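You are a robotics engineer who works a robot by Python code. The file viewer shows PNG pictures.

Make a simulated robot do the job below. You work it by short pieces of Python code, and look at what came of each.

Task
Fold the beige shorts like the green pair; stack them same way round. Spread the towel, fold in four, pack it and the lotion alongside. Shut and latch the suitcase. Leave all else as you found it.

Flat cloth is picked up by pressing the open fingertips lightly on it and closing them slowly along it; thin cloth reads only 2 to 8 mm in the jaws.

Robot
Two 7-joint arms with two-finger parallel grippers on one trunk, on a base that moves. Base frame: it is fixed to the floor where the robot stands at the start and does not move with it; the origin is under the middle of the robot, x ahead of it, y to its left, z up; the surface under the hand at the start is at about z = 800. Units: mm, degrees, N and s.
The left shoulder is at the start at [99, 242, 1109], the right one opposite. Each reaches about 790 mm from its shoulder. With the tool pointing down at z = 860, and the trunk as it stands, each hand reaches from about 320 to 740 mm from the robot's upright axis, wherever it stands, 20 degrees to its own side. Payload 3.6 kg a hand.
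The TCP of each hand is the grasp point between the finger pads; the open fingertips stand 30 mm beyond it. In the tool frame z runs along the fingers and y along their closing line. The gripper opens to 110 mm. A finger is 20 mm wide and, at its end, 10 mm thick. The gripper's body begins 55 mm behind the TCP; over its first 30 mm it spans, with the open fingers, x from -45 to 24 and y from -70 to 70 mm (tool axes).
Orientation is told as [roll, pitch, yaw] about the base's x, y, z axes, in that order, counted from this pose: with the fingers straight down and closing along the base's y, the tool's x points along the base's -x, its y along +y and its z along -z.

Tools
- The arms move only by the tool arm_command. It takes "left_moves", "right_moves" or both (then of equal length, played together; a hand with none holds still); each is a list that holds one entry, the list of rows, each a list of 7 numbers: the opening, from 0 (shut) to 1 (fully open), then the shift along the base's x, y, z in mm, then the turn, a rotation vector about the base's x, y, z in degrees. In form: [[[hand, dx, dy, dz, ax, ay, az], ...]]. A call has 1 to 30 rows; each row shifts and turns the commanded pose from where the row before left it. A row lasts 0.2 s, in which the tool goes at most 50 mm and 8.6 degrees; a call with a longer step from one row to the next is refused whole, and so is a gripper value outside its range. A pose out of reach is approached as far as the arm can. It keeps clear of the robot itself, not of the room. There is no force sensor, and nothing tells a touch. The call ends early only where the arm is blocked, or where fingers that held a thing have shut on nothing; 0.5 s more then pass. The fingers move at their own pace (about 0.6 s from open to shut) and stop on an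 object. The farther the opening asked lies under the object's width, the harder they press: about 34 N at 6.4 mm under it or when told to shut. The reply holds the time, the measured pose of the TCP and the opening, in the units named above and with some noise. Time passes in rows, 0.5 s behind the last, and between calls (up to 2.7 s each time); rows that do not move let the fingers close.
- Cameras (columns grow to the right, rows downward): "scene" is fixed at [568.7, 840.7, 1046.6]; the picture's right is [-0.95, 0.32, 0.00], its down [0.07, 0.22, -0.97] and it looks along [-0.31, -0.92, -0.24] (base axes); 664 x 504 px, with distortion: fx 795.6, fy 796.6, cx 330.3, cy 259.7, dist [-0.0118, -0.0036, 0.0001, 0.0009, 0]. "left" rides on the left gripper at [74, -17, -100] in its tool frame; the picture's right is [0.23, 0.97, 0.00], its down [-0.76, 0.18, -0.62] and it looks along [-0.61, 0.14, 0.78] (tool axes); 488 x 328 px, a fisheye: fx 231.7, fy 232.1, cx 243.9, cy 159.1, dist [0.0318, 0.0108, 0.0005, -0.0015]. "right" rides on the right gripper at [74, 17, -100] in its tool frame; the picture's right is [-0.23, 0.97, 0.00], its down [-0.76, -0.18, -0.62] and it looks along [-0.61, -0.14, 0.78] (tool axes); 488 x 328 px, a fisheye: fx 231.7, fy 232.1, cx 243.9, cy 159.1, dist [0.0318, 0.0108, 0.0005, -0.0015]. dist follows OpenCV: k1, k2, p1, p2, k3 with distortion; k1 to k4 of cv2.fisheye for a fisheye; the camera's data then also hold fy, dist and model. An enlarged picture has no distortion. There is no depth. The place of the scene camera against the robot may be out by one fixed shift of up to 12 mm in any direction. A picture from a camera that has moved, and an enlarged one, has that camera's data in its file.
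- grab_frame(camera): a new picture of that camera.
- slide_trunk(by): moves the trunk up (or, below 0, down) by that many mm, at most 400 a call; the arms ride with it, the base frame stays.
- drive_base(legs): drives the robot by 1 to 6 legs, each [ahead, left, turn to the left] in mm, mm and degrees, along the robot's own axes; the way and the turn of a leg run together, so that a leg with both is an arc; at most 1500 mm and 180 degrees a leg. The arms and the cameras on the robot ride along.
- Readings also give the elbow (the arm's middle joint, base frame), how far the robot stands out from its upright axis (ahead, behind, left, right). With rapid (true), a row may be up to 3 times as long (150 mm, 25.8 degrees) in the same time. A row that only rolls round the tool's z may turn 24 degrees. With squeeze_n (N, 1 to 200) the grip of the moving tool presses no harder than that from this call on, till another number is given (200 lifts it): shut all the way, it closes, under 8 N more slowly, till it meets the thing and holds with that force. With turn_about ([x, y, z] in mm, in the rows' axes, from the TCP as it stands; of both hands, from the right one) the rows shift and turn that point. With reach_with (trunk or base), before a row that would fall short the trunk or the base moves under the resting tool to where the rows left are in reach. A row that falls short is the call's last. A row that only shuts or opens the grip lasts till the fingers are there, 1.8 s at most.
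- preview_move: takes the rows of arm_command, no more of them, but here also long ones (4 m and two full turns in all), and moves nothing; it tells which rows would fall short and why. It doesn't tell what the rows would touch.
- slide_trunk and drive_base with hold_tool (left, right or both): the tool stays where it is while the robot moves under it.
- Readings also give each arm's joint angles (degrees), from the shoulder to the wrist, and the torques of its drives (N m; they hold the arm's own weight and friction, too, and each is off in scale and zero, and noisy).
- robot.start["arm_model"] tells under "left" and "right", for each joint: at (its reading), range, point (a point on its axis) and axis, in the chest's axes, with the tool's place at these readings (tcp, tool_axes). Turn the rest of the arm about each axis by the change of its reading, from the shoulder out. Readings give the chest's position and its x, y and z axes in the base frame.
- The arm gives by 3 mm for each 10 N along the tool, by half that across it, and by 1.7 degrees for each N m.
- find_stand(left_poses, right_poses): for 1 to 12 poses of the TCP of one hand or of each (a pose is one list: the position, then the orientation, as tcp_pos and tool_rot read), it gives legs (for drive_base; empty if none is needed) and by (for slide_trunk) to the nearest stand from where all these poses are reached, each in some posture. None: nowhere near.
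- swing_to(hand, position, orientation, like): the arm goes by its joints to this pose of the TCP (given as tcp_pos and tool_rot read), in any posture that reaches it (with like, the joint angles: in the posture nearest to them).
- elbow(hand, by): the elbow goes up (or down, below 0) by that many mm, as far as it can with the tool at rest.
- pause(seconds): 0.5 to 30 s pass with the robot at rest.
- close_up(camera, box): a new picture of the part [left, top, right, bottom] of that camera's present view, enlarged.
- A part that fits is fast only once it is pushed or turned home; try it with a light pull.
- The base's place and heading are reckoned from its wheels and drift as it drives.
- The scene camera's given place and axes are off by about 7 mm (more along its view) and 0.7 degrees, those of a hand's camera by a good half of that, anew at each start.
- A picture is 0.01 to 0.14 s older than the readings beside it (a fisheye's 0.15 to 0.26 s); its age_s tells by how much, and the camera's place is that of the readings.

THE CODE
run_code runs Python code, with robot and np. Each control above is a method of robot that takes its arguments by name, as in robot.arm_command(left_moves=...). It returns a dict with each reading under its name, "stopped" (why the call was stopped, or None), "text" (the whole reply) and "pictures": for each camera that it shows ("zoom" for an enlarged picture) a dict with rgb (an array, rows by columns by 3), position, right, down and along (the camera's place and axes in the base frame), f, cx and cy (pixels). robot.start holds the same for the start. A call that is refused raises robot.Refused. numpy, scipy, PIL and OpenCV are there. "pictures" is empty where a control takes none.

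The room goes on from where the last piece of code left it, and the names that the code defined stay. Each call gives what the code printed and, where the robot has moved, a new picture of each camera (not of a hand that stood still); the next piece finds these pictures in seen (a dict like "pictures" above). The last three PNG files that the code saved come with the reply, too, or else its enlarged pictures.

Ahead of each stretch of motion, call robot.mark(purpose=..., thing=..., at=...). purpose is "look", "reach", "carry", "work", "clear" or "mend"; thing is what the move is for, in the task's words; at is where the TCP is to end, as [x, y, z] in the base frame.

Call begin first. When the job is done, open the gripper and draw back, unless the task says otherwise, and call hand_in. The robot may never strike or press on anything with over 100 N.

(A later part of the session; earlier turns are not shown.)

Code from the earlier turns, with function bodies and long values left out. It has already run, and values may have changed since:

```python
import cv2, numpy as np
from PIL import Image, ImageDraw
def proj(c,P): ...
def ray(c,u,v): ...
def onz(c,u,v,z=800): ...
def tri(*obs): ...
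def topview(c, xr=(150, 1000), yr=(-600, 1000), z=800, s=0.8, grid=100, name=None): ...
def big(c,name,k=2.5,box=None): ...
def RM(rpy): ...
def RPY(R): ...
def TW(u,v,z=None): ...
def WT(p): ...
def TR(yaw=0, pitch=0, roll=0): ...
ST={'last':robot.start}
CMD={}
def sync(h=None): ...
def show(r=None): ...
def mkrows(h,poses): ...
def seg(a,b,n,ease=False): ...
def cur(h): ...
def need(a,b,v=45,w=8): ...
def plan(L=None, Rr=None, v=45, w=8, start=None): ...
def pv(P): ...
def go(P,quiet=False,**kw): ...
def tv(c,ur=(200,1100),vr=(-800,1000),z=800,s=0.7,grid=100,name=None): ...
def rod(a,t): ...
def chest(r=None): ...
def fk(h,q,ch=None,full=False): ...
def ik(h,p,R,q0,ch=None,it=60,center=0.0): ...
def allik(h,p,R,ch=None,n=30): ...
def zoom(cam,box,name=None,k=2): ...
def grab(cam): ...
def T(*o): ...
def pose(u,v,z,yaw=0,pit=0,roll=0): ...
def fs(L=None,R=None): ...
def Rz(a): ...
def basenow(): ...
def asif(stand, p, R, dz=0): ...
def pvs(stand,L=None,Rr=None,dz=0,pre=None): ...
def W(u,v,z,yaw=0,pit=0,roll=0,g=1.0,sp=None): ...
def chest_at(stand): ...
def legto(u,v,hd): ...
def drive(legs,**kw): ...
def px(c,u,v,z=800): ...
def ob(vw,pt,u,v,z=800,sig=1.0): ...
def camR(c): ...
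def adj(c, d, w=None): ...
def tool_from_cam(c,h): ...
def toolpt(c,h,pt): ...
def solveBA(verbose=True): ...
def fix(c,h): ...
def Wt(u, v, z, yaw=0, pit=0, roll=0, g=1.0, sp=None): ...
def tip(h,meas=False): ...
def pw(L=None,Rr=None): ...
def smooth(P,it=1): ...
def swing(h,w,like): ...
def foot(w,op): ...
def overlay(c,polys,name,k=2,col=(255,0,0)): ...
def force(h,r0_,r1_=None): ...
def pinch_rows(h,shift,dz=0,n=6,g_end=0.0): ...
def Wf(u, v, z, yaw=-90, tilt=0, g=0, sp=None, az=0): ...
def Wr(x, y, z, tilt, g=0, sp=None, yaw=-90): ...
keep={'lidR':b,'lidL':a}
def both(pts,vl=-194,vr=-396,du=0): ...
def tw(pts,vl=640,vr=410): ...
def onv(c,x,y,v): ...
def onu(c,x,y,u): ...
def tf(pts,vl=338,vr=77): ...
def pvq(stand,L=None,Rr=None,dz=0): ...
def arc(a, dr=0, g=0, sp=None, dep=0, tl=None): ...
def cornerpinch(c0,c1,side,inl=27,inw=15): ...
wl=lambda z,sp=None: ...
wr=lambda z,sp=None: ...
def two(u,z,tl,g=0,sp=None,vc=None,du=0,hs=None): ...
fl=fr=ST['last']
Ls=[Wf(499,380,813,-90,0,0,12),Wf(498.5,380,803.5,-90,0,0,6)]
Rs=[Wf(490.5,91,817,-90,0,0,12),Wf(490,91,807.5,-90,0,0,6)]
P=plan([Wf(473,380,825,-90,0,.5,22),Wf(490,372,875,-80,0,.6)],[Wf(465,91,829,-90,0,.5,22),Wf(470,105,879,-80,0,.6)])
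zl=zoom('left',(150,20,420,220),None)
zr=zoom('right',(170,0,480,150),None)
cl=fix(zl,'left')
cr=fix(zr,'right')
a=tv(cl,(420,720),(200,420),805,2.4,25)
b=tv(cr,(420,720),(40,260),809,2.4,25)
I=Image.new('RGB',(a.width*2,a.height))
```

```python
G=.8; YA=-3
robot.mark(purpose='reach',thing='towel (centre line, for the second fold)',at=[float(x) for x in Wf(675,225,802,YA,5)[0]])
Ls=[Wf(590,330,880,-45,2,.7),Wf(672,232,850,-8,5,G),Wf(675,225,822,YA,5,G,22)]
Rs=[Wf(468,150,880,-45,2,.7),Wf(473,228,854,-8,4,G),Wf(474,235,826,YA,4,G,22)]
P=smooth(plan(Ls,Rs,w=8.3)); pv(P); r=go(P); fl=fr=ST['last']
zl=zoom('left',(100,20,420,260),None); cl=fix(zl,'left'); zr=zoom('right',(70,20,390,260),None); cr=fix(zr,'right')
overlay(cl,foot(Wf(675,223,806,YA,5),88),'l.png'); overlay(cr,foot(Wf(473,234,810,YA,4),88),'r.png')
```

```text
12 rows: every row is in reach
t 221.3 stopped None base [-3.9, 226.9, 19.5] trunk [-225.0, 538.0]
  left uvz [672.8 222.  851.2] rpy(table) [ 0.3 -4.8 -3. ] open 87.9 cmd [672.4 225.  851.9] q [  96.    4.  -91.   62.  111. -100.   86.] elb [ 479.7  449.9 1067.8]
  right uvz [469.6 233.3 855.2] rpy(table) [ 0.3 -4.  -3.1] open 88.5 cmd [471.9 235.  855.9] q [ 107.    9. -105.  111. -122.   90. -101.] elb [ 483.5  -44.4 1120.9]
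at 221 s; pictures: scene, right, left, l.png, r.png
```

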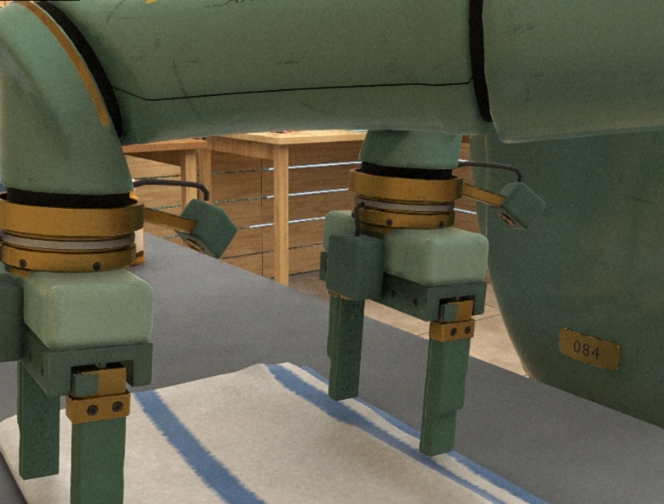

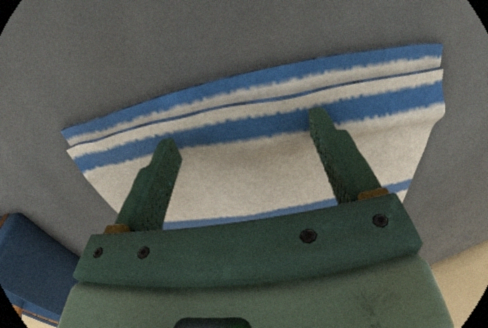

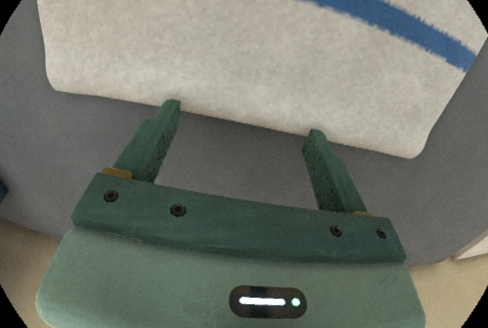

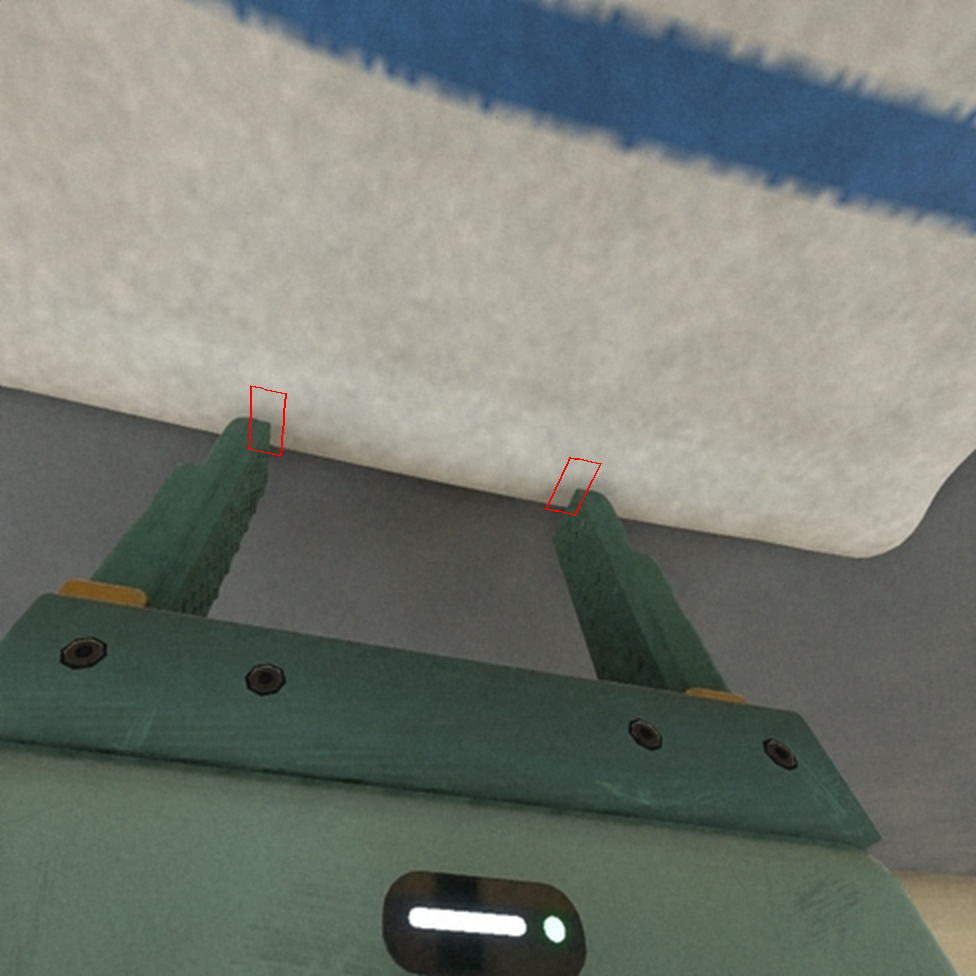

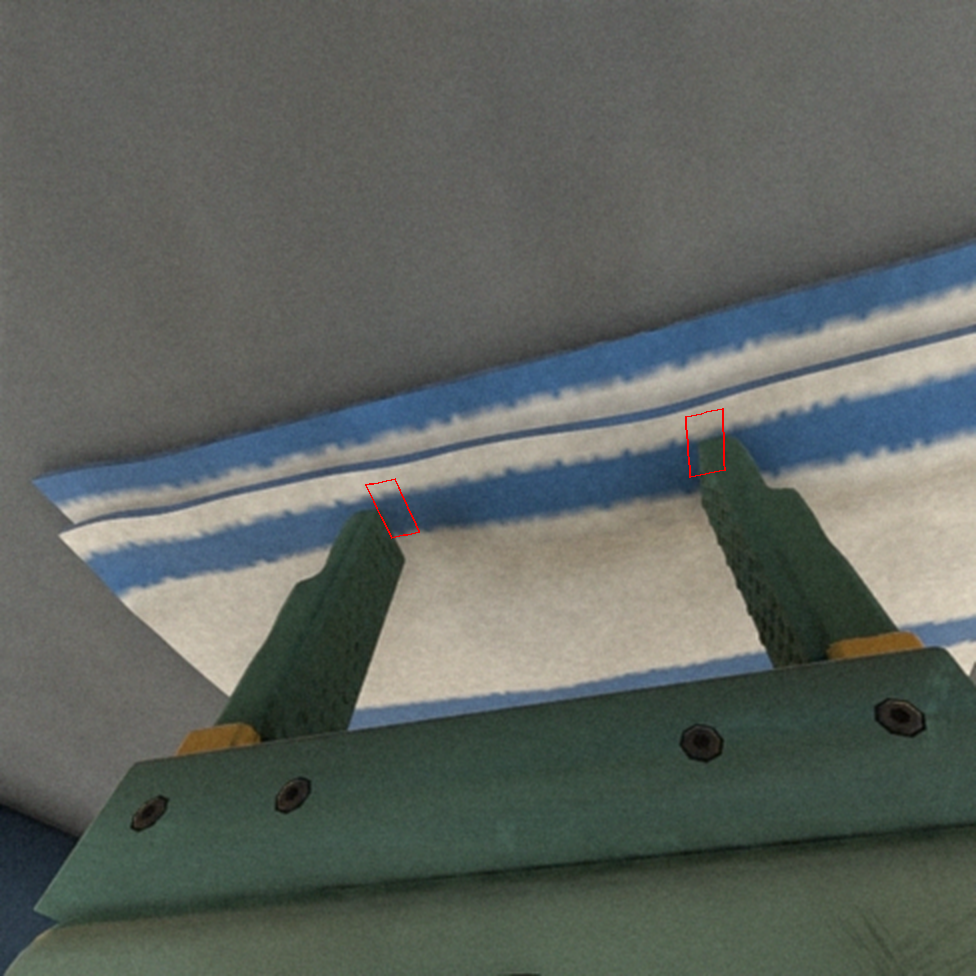

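```python
c=fix(seen['left'],'left'); a=[WT(onz(c,x,y,810)) for x,y in ((50,88),(420,155))]; vf=(a[0][1]+a[1][1])/2; print(np.round(a),vf)
c=fix(seen['right'],'right'); b=[WT(onz(c,x,y,z)) for x,y,z in ((62,131,808),(441,43,808),(67,150,812),(442,70,812))]; vn=np.mean([q[1] for q in b]); print(np.round(b),vn)
vf=float(np.clip(vf,218,228)); vn=float(np.clip(vn,230,240))
P=plan([Wf(670,vf+3,815,YA,5,G),Wf(670,vf+3,802.3,YA,5,G,6)],[Wf(475,vn+1,819,YA,4,G),Wf(475,vn+1,806.3,YA,4,G,6)])
r=go(P,quiet=True); print(force('left',fl)[0],tip('left',True),force('right',fr)[0],tip('right',True))
robot.mark(purpose='work',thing='towel (pinch the centre line)',at=[float(x) for x in CMD['left']['p']])
P={'left':pinch_rows('left',0,0,6)[:-1],'right':pinch_rows('right',0,0,6)[:-1]}
r=go(P)
zl=zoom('left',(150,50,350,200),'l.png',1.5); zr=zoom('right',(140,50,340,200),'r.png',1.5); zs=zoom('scene',(240,340,480,504),'s.png',1.5)
```

```text
[[668.  65. 810.]
 [678. 391. 810.]] 228.0155194679499
[[430.  87. 808.]
 [443. 390. 808.]
 [447.  80. 812.]
 [462. 390. 812.]] 236.7565588770918
[-1.5  1.6  7.4] [670.4 228.5 805.7] [ 1.3  0.1 11.3] [473.1 236.5 809.7]
t 227.5 stopped None base [-3.9, 226.9, 19.5] trunk [-225.0, 538.0]
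  left uvz [667.2 227.6 835.8] rpy(table) [ 0.4 -5.  -2.9] open 9.0 cmd [667.4 231.  832.2] q [ 94.   5. -92.  64. 108. -98.  86.] elb [ 477.8  456.7 1059.2]
  right uvz [470.6 237.  840.1] rpy(table) [ 0.3 -4.3 -2.9] open 9.9 cmd [472.9 237.8 836.2] q [ 105.    8. -107.  109. -124.   89. -100.] elb [ 484.1  -39.1 1112. ]
at 228 s; pictures: scene, right, left, l.png, r.png, s.png
```

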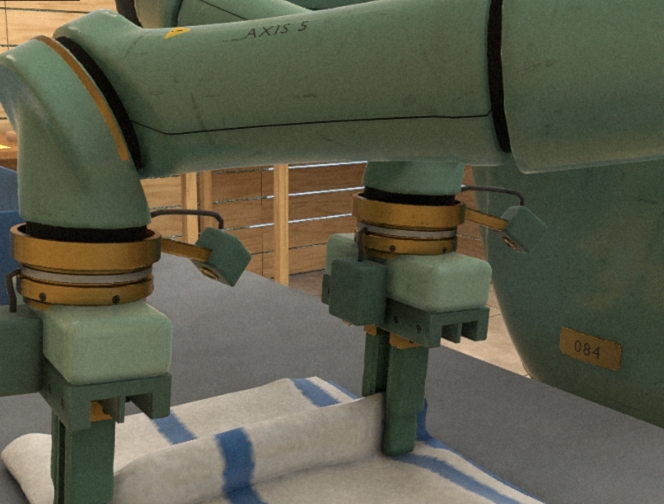

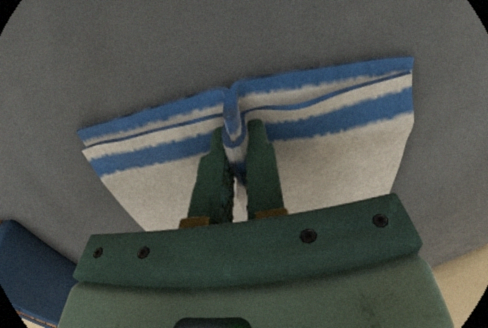

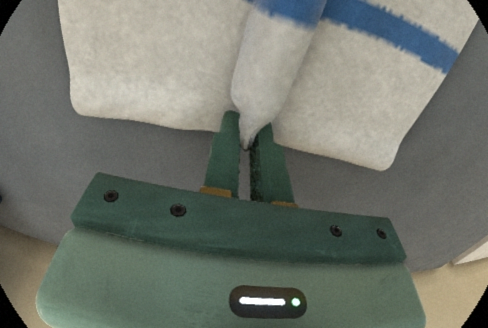

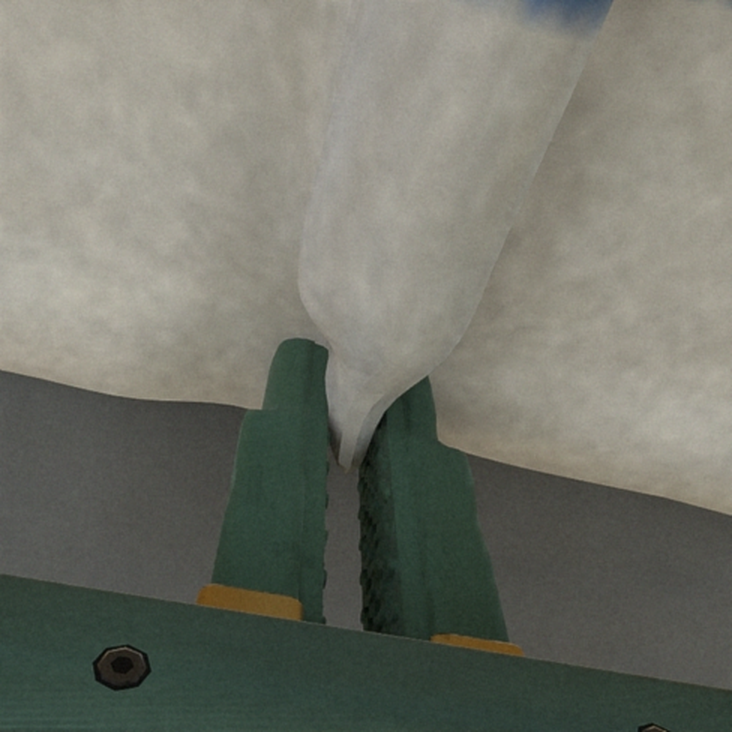

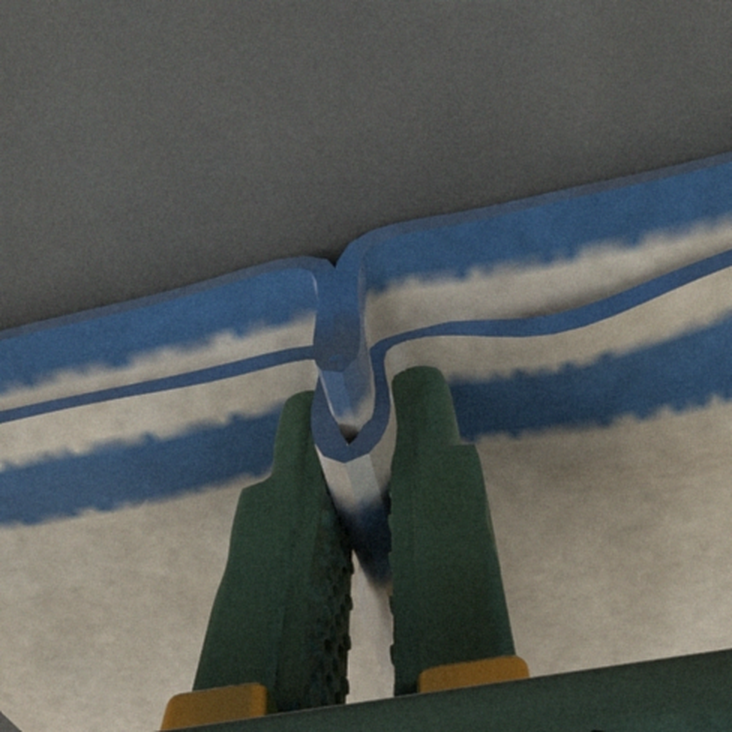

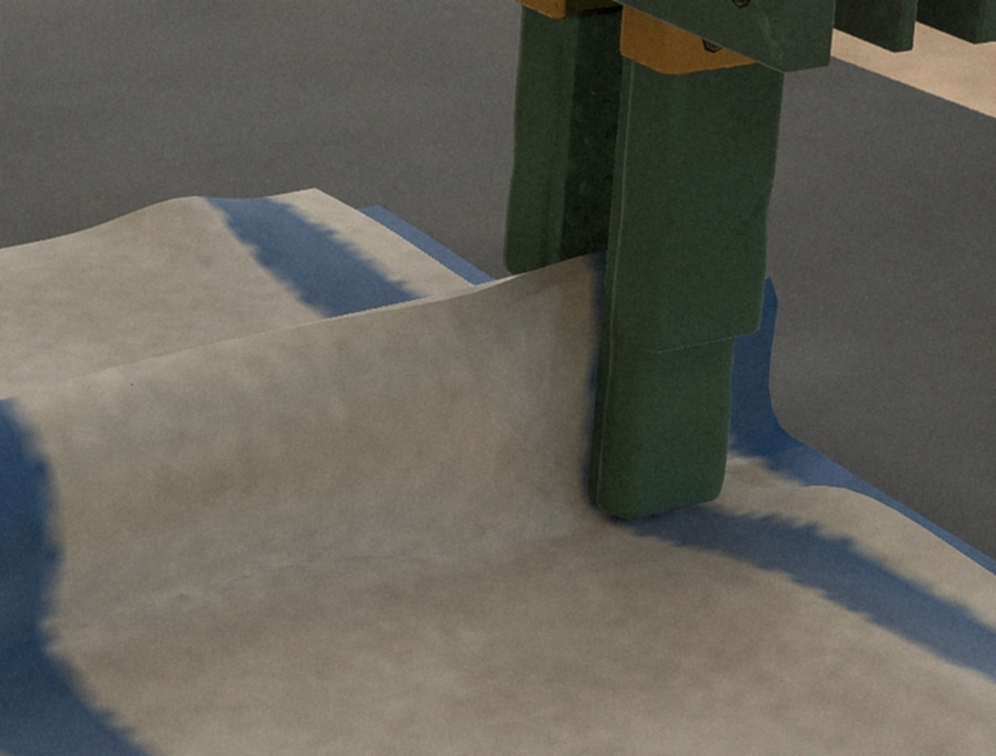

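```python
robot.mark(purpose='work',thing='towel (fold in four by lifting its centre line)',at=[float(x) for x in Wf(672,231,935,YA,7)[0]])
P=plan([Wf(670,231,822,YA,5,0,10),Wf(672,231,935,YA,7,0,26)],[Wf(475,237.8,826,YA,4,0,10),Wf(475,237.8,939,YA,4,0,26)])
r=go(P)
```

```text
t 229.4 stopped None base [-3.9, 226.9, 19.5] trunk [-225.0, 538.0]
  left uvz [668.4 229.1 964.8] rpy(table) [ 0.2 -6.7 -2.8] open 8.7 cmd [668.3 231.  964.8] q [ 108.    7.  -88.   68.  123. -110.   94.] elb [ 481.1  466.2 1134. ]
  right uvz [471.1 236.  968.3] rpy(table) [ 0.2 -4.  -2.8] open 9.9 cmd [472.9 237.8 968.9] q [ 119.   10.  -96.  110. -111.  100. -108.] elb [ 472.8  -50.9 1191.2]
at 230 s; pictures: scene, right, left
```

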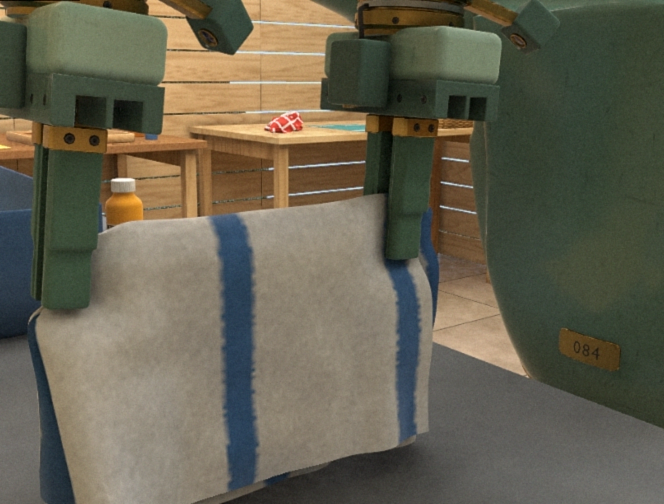

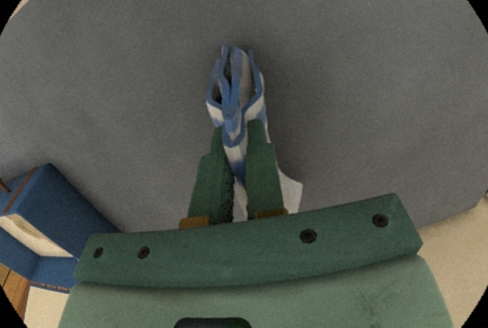

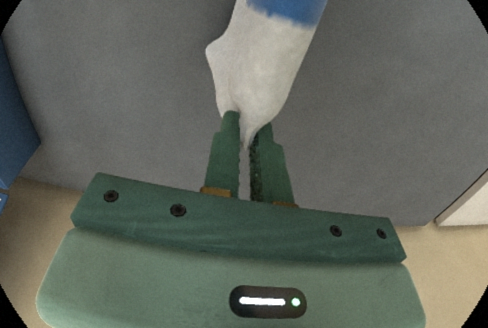

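```python
def lay(v,z,pl,pr,ro,un=586,g=0,sp=None):
    return Wt(un+197,v,z,0,-pl,-ro,g,sp),Wt(un,v,z+4,0,-pr,-ro,g,sp)
for st in [(108,-470,-15),(105,-470,-20)]:
  for pl,ro in ((10,18),(14,18),(18,18),(10,25),(14,25),(10,32)):
    q=[lay(-590,1075,pl,5,ro),lay(-670,1040,pl,5,ro),lay(-700,940,pl,5,ro),lay(-650,900,pl,5,ro),lay(-585,830,pl,5,ro)]
    print(st,pl,ro,pvq(st,[x[0] for x in q],[x[1] for x in q])[:150])
```

```text
(108, -470, -15) 10 18 left hand would fall short: row 2, 3 (row 2: the arm is stretched; short by 6.0 mm and 0.0 degrees; another posture of the arm reaches the last pose; 
(108, -470, -15) 14 18 every row is in reach
(108, -470, -15) 18 18 every row is in reach
(108, -470, -15) 10 25 every row is in reach
(108, -470, -15) 14 25 every row is in reach
(108, -470, -15) 10 32 every row is in reach
(105, -470, -20) 10 18 every row is in reach
(105, -470, -20) 14 18 every row is in reach
(105, -470, -20) 18 18 every row is in reach
(105, -470, -20) 10 25 every row is in reach
(105, -470, -20) 14 25 every row is in reach
(105, -470, -20) 10 32 every row is in reach
at 233 s; pictures: scene
```

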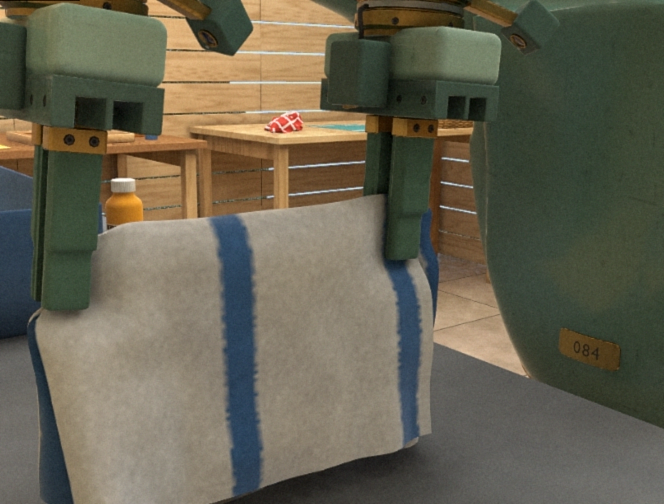

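```python
STD=(108,-470,-15)
q=lay(-590,1072,12,5,15)
qa=[asif(STD,w[0],w[1])+(0,) for w in q]
robot.mark(purpose='carry',thing='towel (folded in four) to the suitcase',at=[float(x) for x in lay(-585,830,12,5,25)[0][0]])
P=plan([qa[0]],[qa[1]],v=30,w=5); pv(P); r=go(P,quiet=True); show(r)
if not r['stopped'] and r['right_opening']>8:
    r=drive([legto(*STD)])
zr=zoom('right',(0,0,488,300),'r.png',2); zl=zoom('left',(0,0,488,300),'l.png',2)
```

```text
6 rows: every row is in reach
t 235.0 stopped None base [-3.9, 226.9, 19.5] trunk [-225.0, 538.0]
  left uvz [ 746.2  280.2 1099.7] rpy(table) [-15.  -12.2  15.2] open 8.4 cmd [ 746.3  282.5 1100.3] q [ 117.    8.  -79.   49.  125. -108.   90.] elb [ 470.8  476.3 1187. ]
  right uvz [ 557.3  229.8 1105.1] rpy(table) [-15.   -5.3  15. ] open 9.6 cmd [ 559.6  231.8 1104.9] q [ 141.    0. -104.   79. -102.  117. -161.] elb [ 421.6    2.6 1292.9]
t 239.4 stopped None base [258.8, -407.8, 3.8] trunk [-225.0, 538.0]
  left uvz [ 774.6 -593.2 1099.4] rpy(table) [-14.9 -11.9  -0.6] open 8.4 cmd [ 774.6 -593.2 1099.4] q [ 117.    8.  -79.   48.  125. -109.   90.] elb [ 563.3 -330.9 1187. ]
  right uvz [ 578.8 -590.  1104.6] rpy(table) [-15.   -5.4  -0.6] open 9.6 cmd [ 578.8 -590.  1104.6] q [ 141.    0. -104.   80. -102.  117. -161.] elb [ 385.8 -770.8 1293. ]
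  stand [ 109.5 -470.4] -15.5
at 242 s; pictures: scene, right, left, r.png, l.png
```

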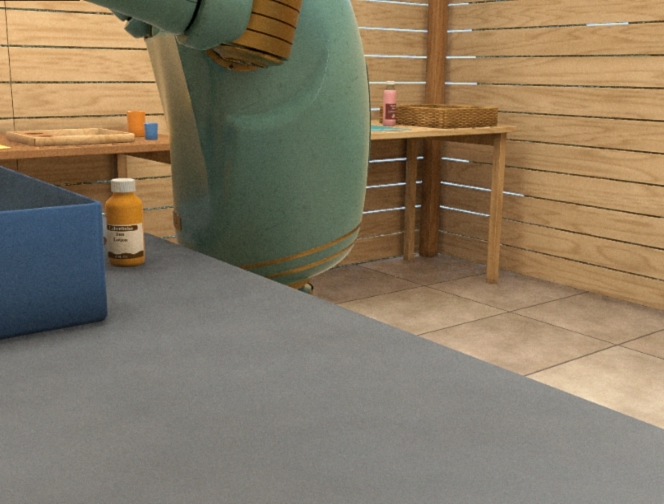

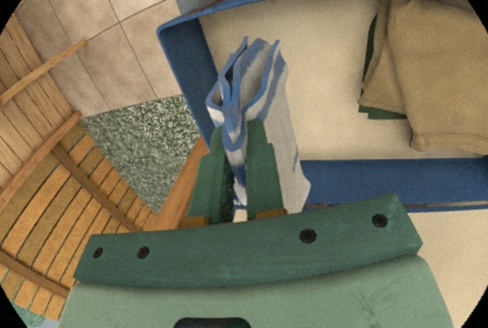

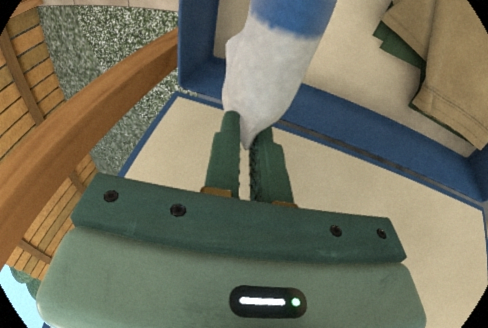

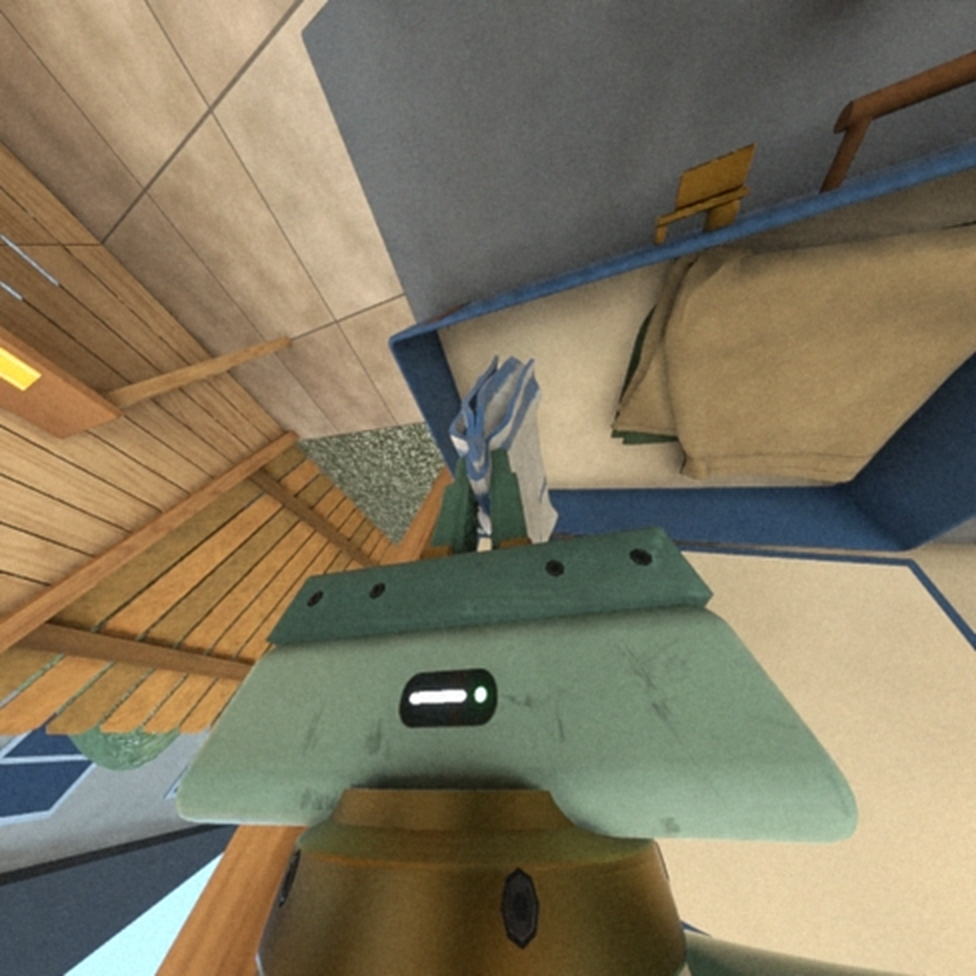

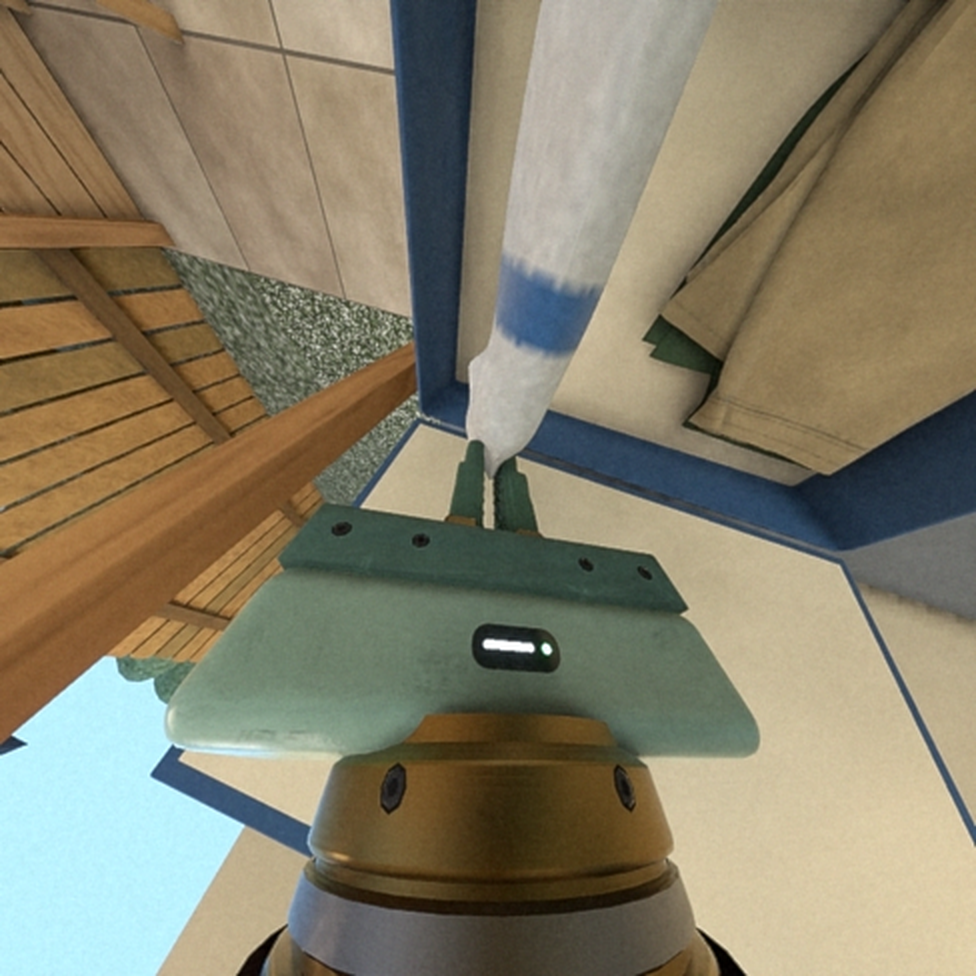

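```python
cr=fix(zr,'right'); cl=fix(zl,'left'); keep['wR']=cr; keep['wL']=cl
tv(cr,(440,940),(-800,-100),918,1.4,50,'a.png'); tv(cl,(440,940),(-800,-100),918,1.4,50,'b.png')
a=tv(cr,(480,920),(-780,-380),808,1.3,50); b=tv(cl,(480,920),(-780,-380),808,1.3,50)
I=Image.new('RGB',(a.width*2,a.height)); I.paste(a,(0,0)); I.paste(b,(a.width,0)); I.save('tv.png')
```

```text
at 242 s; pictures: a.png, b.png, tv.png
```

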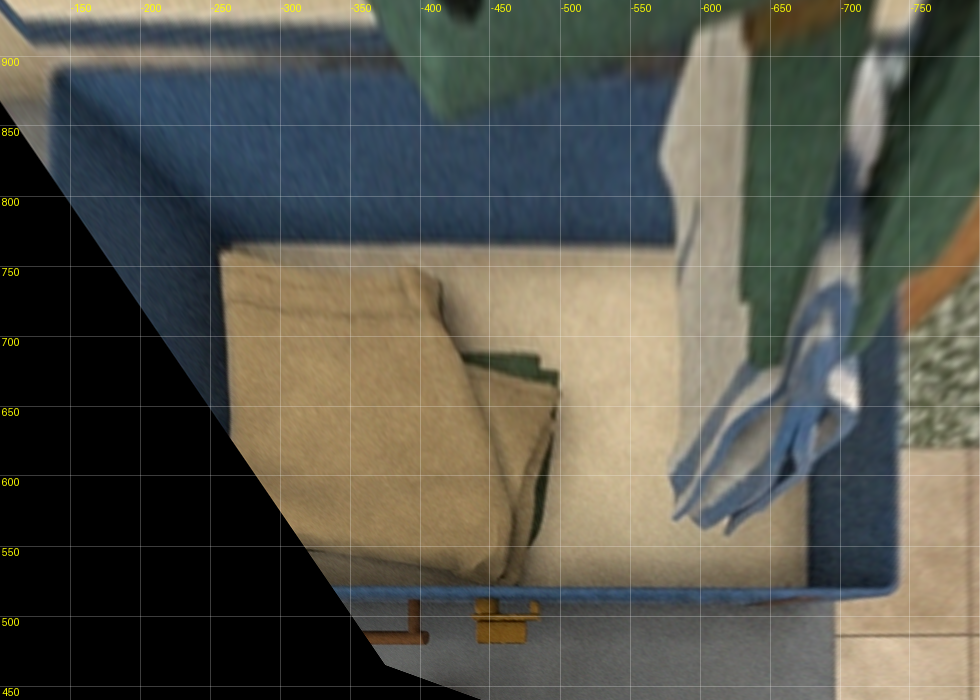

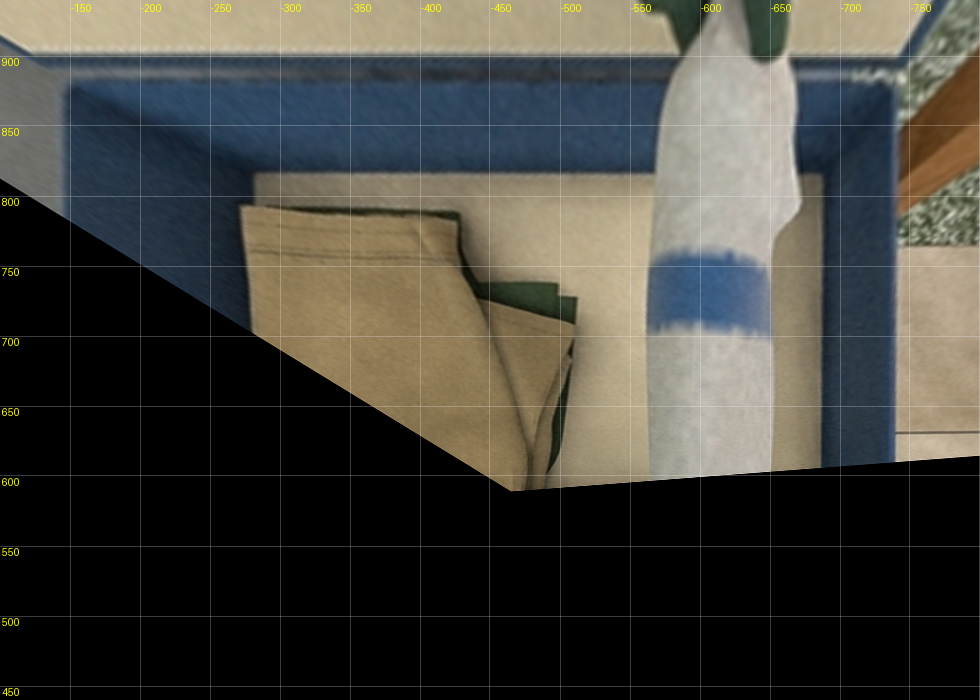

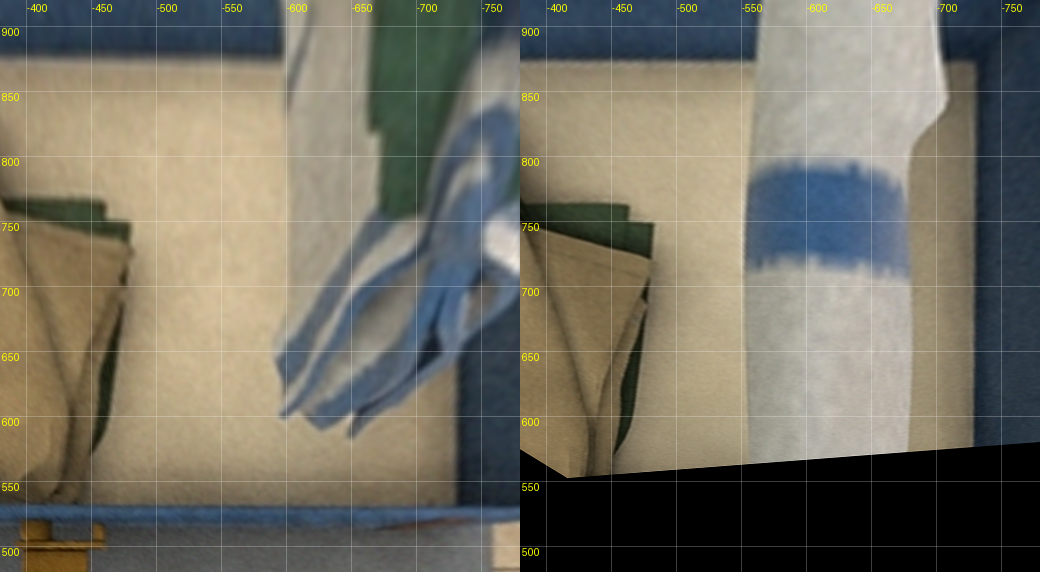

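```python
keep['laR1']=fix(zoom('right',(395,0,488,60),None),'right')
def lay(v,z,pl=12,pr=1,rl=25,rr=20,un=580,g=0,sp=None):
    return Wt(un+197,v,z,0,-pl,-rl,g,sp),Wt(un,v,z+4,0,-pr,-rr,g,sp)
q=[lay(-655,1045,12,4,22,18,sp=25),lay(-690,995,12,3,25,20,sp=22),lay(-716,945,sp=18),lay(-718,935,sp=6),lay(-710,925,sp=10),lay(-655,915,sp=14)]
robot.mark(purpose='carry',thing='towel (lay it in the suitcase)',at=[float(x) for x in lay(-582,835)[0][0]])
P=smooth(plan([x[0] for x in q],[x[1] for x in q])); 
r=robot.preview_move(**{k+'_moves':[mkrows(k,x)] for k,x in P.items()}); print(len(P['left']),r['text'])
if 'every row is in reach' in r['text']:
    r=go(P)
    zr=zoom('right',(130,10,400,230),'r.png',2); zl=zoom('left',(130,0,400,200),'l.png',2)
```

```text
18 every row is in reach
t 247.4 stopped None base [258.8, -407.9, 3.8] trunk [-225.0, 538.0]
  left uvz [ 771.2 -641.5  940.9] rpy(table) [-25.  -11.8  -0.1] open 8.4 cmd [ 771.3 -642.3  941.6] q [ 99.  11. -81.  58. 107. -80.  82.] elb [ 575.4 -320.3 1089.9]
  right uvz [ 579.6 -645.1  947.2] rpy(table) [-20.1  -1.    0. ] open 9.6 cmd [ 579.5 -644.7  947.2] q [ 125.    5. -113.   90. -111.  106. -150.] elb [ 421.8 -807.7 1213.9]
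at 248 s; pictures: scene, right, left, r.png, l.png
```

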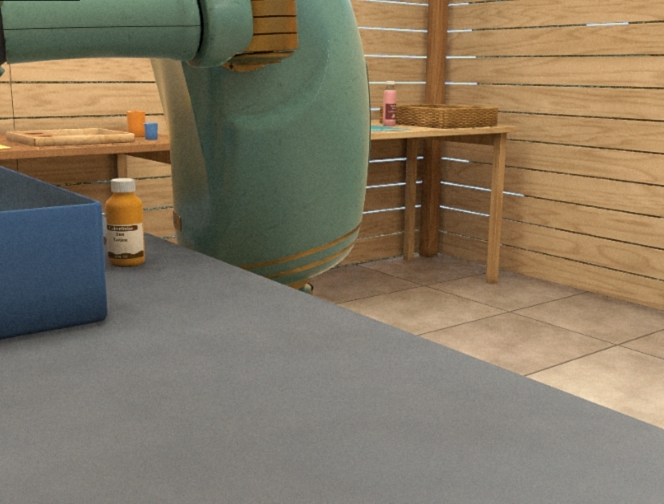

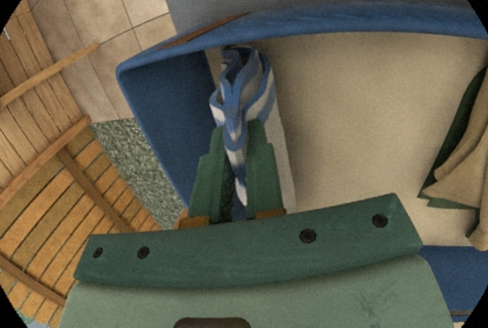

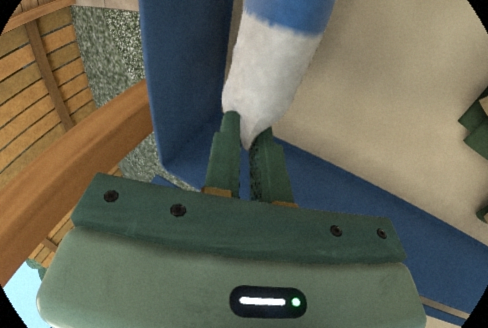

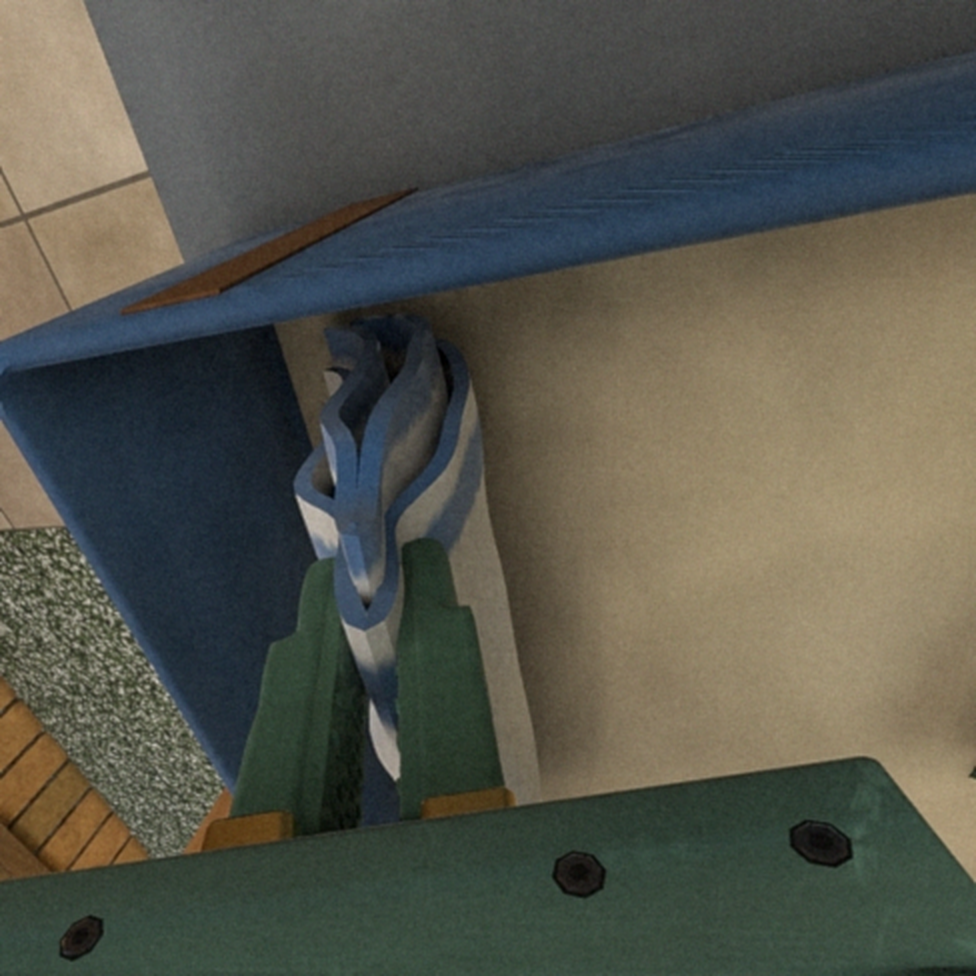

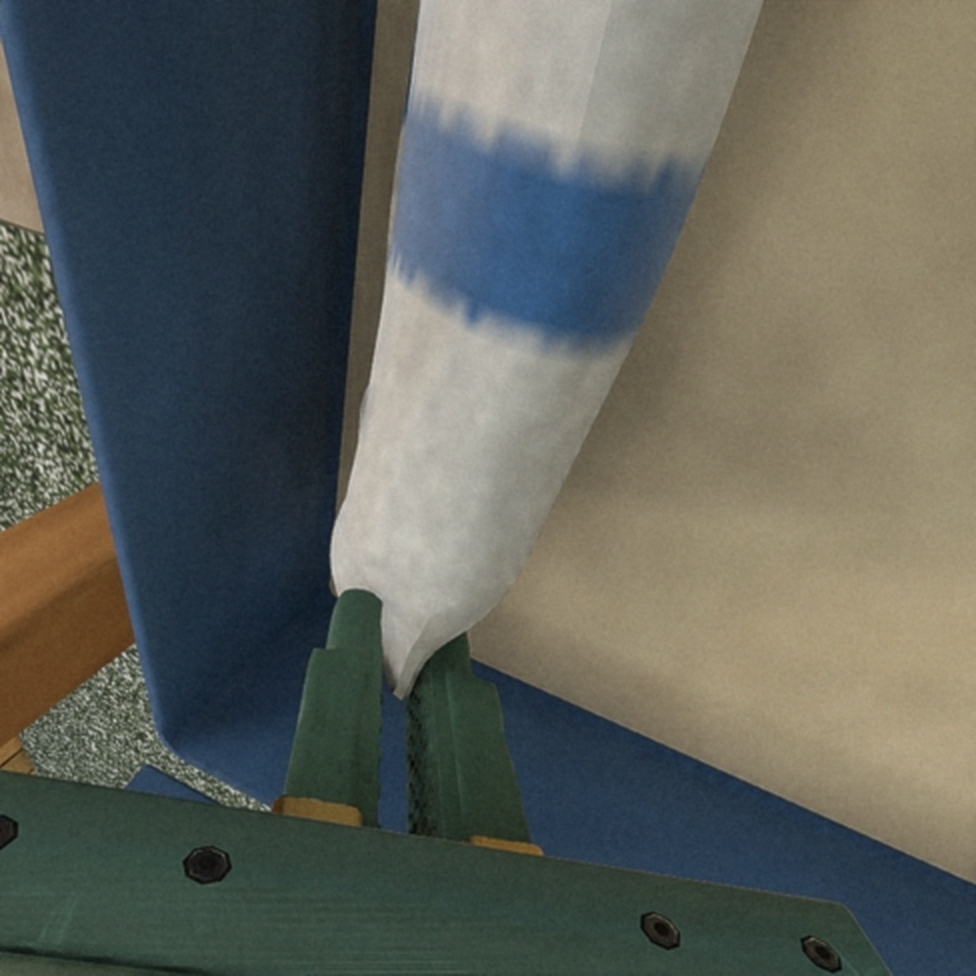

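```python
q=[lay(-626,887,sp=18),lay(-600,853,sp=16),lay(-591,836,sp=10)]
P=smooth(plan([x[0] for x in q],[x[1] for x in q]))
r=go(P,quiet=True)
robot.mark(purpose='clear',thing='towel',at=[float(x) for x in lay(-566,838,12,1,14,10)[0][0]])
q=[lay(-579,837,12,1,20,16,g=.32),lay(-566,838,12,1,14,10,g=.5)]
P=plan([x[0] for x in q],[x[1] for x in q],v=10,w=4)
for k in P: P[k].append(P[k][-1])
r=go(P)
zr=zoom('right',(80,10,400,230),'r.png',2); zl=zoom('left',(80,0,400,200),'l.png',2)
```

```text
t 251.2 stopped None base [258.8, -407.8, 3.8] trunk [-225.0, 538.0]
  left uvz [ 771.  -557.9  867.2] rpy(table) [-14.  -12.1   0. ] open 55.5 cmd [ 770.9 -558.7  866.5] q [ 94.  20. -86.  68. 101. -83.  87.] elb [ 577.3 -266.7 1064. ]
  right uvz [ 580.  -560.7  872.2] rpy(table) [-10.   -0.9  -0.1] open 54.6 cmd [ 579.5 -560.8  871.5] q [ 112.   -3. -110.   84. -112.   96. -140.] elb [ 445.3 -770.5 1146.9]
at 251 s; pictures: scene, right, left, r.png, l.png
```

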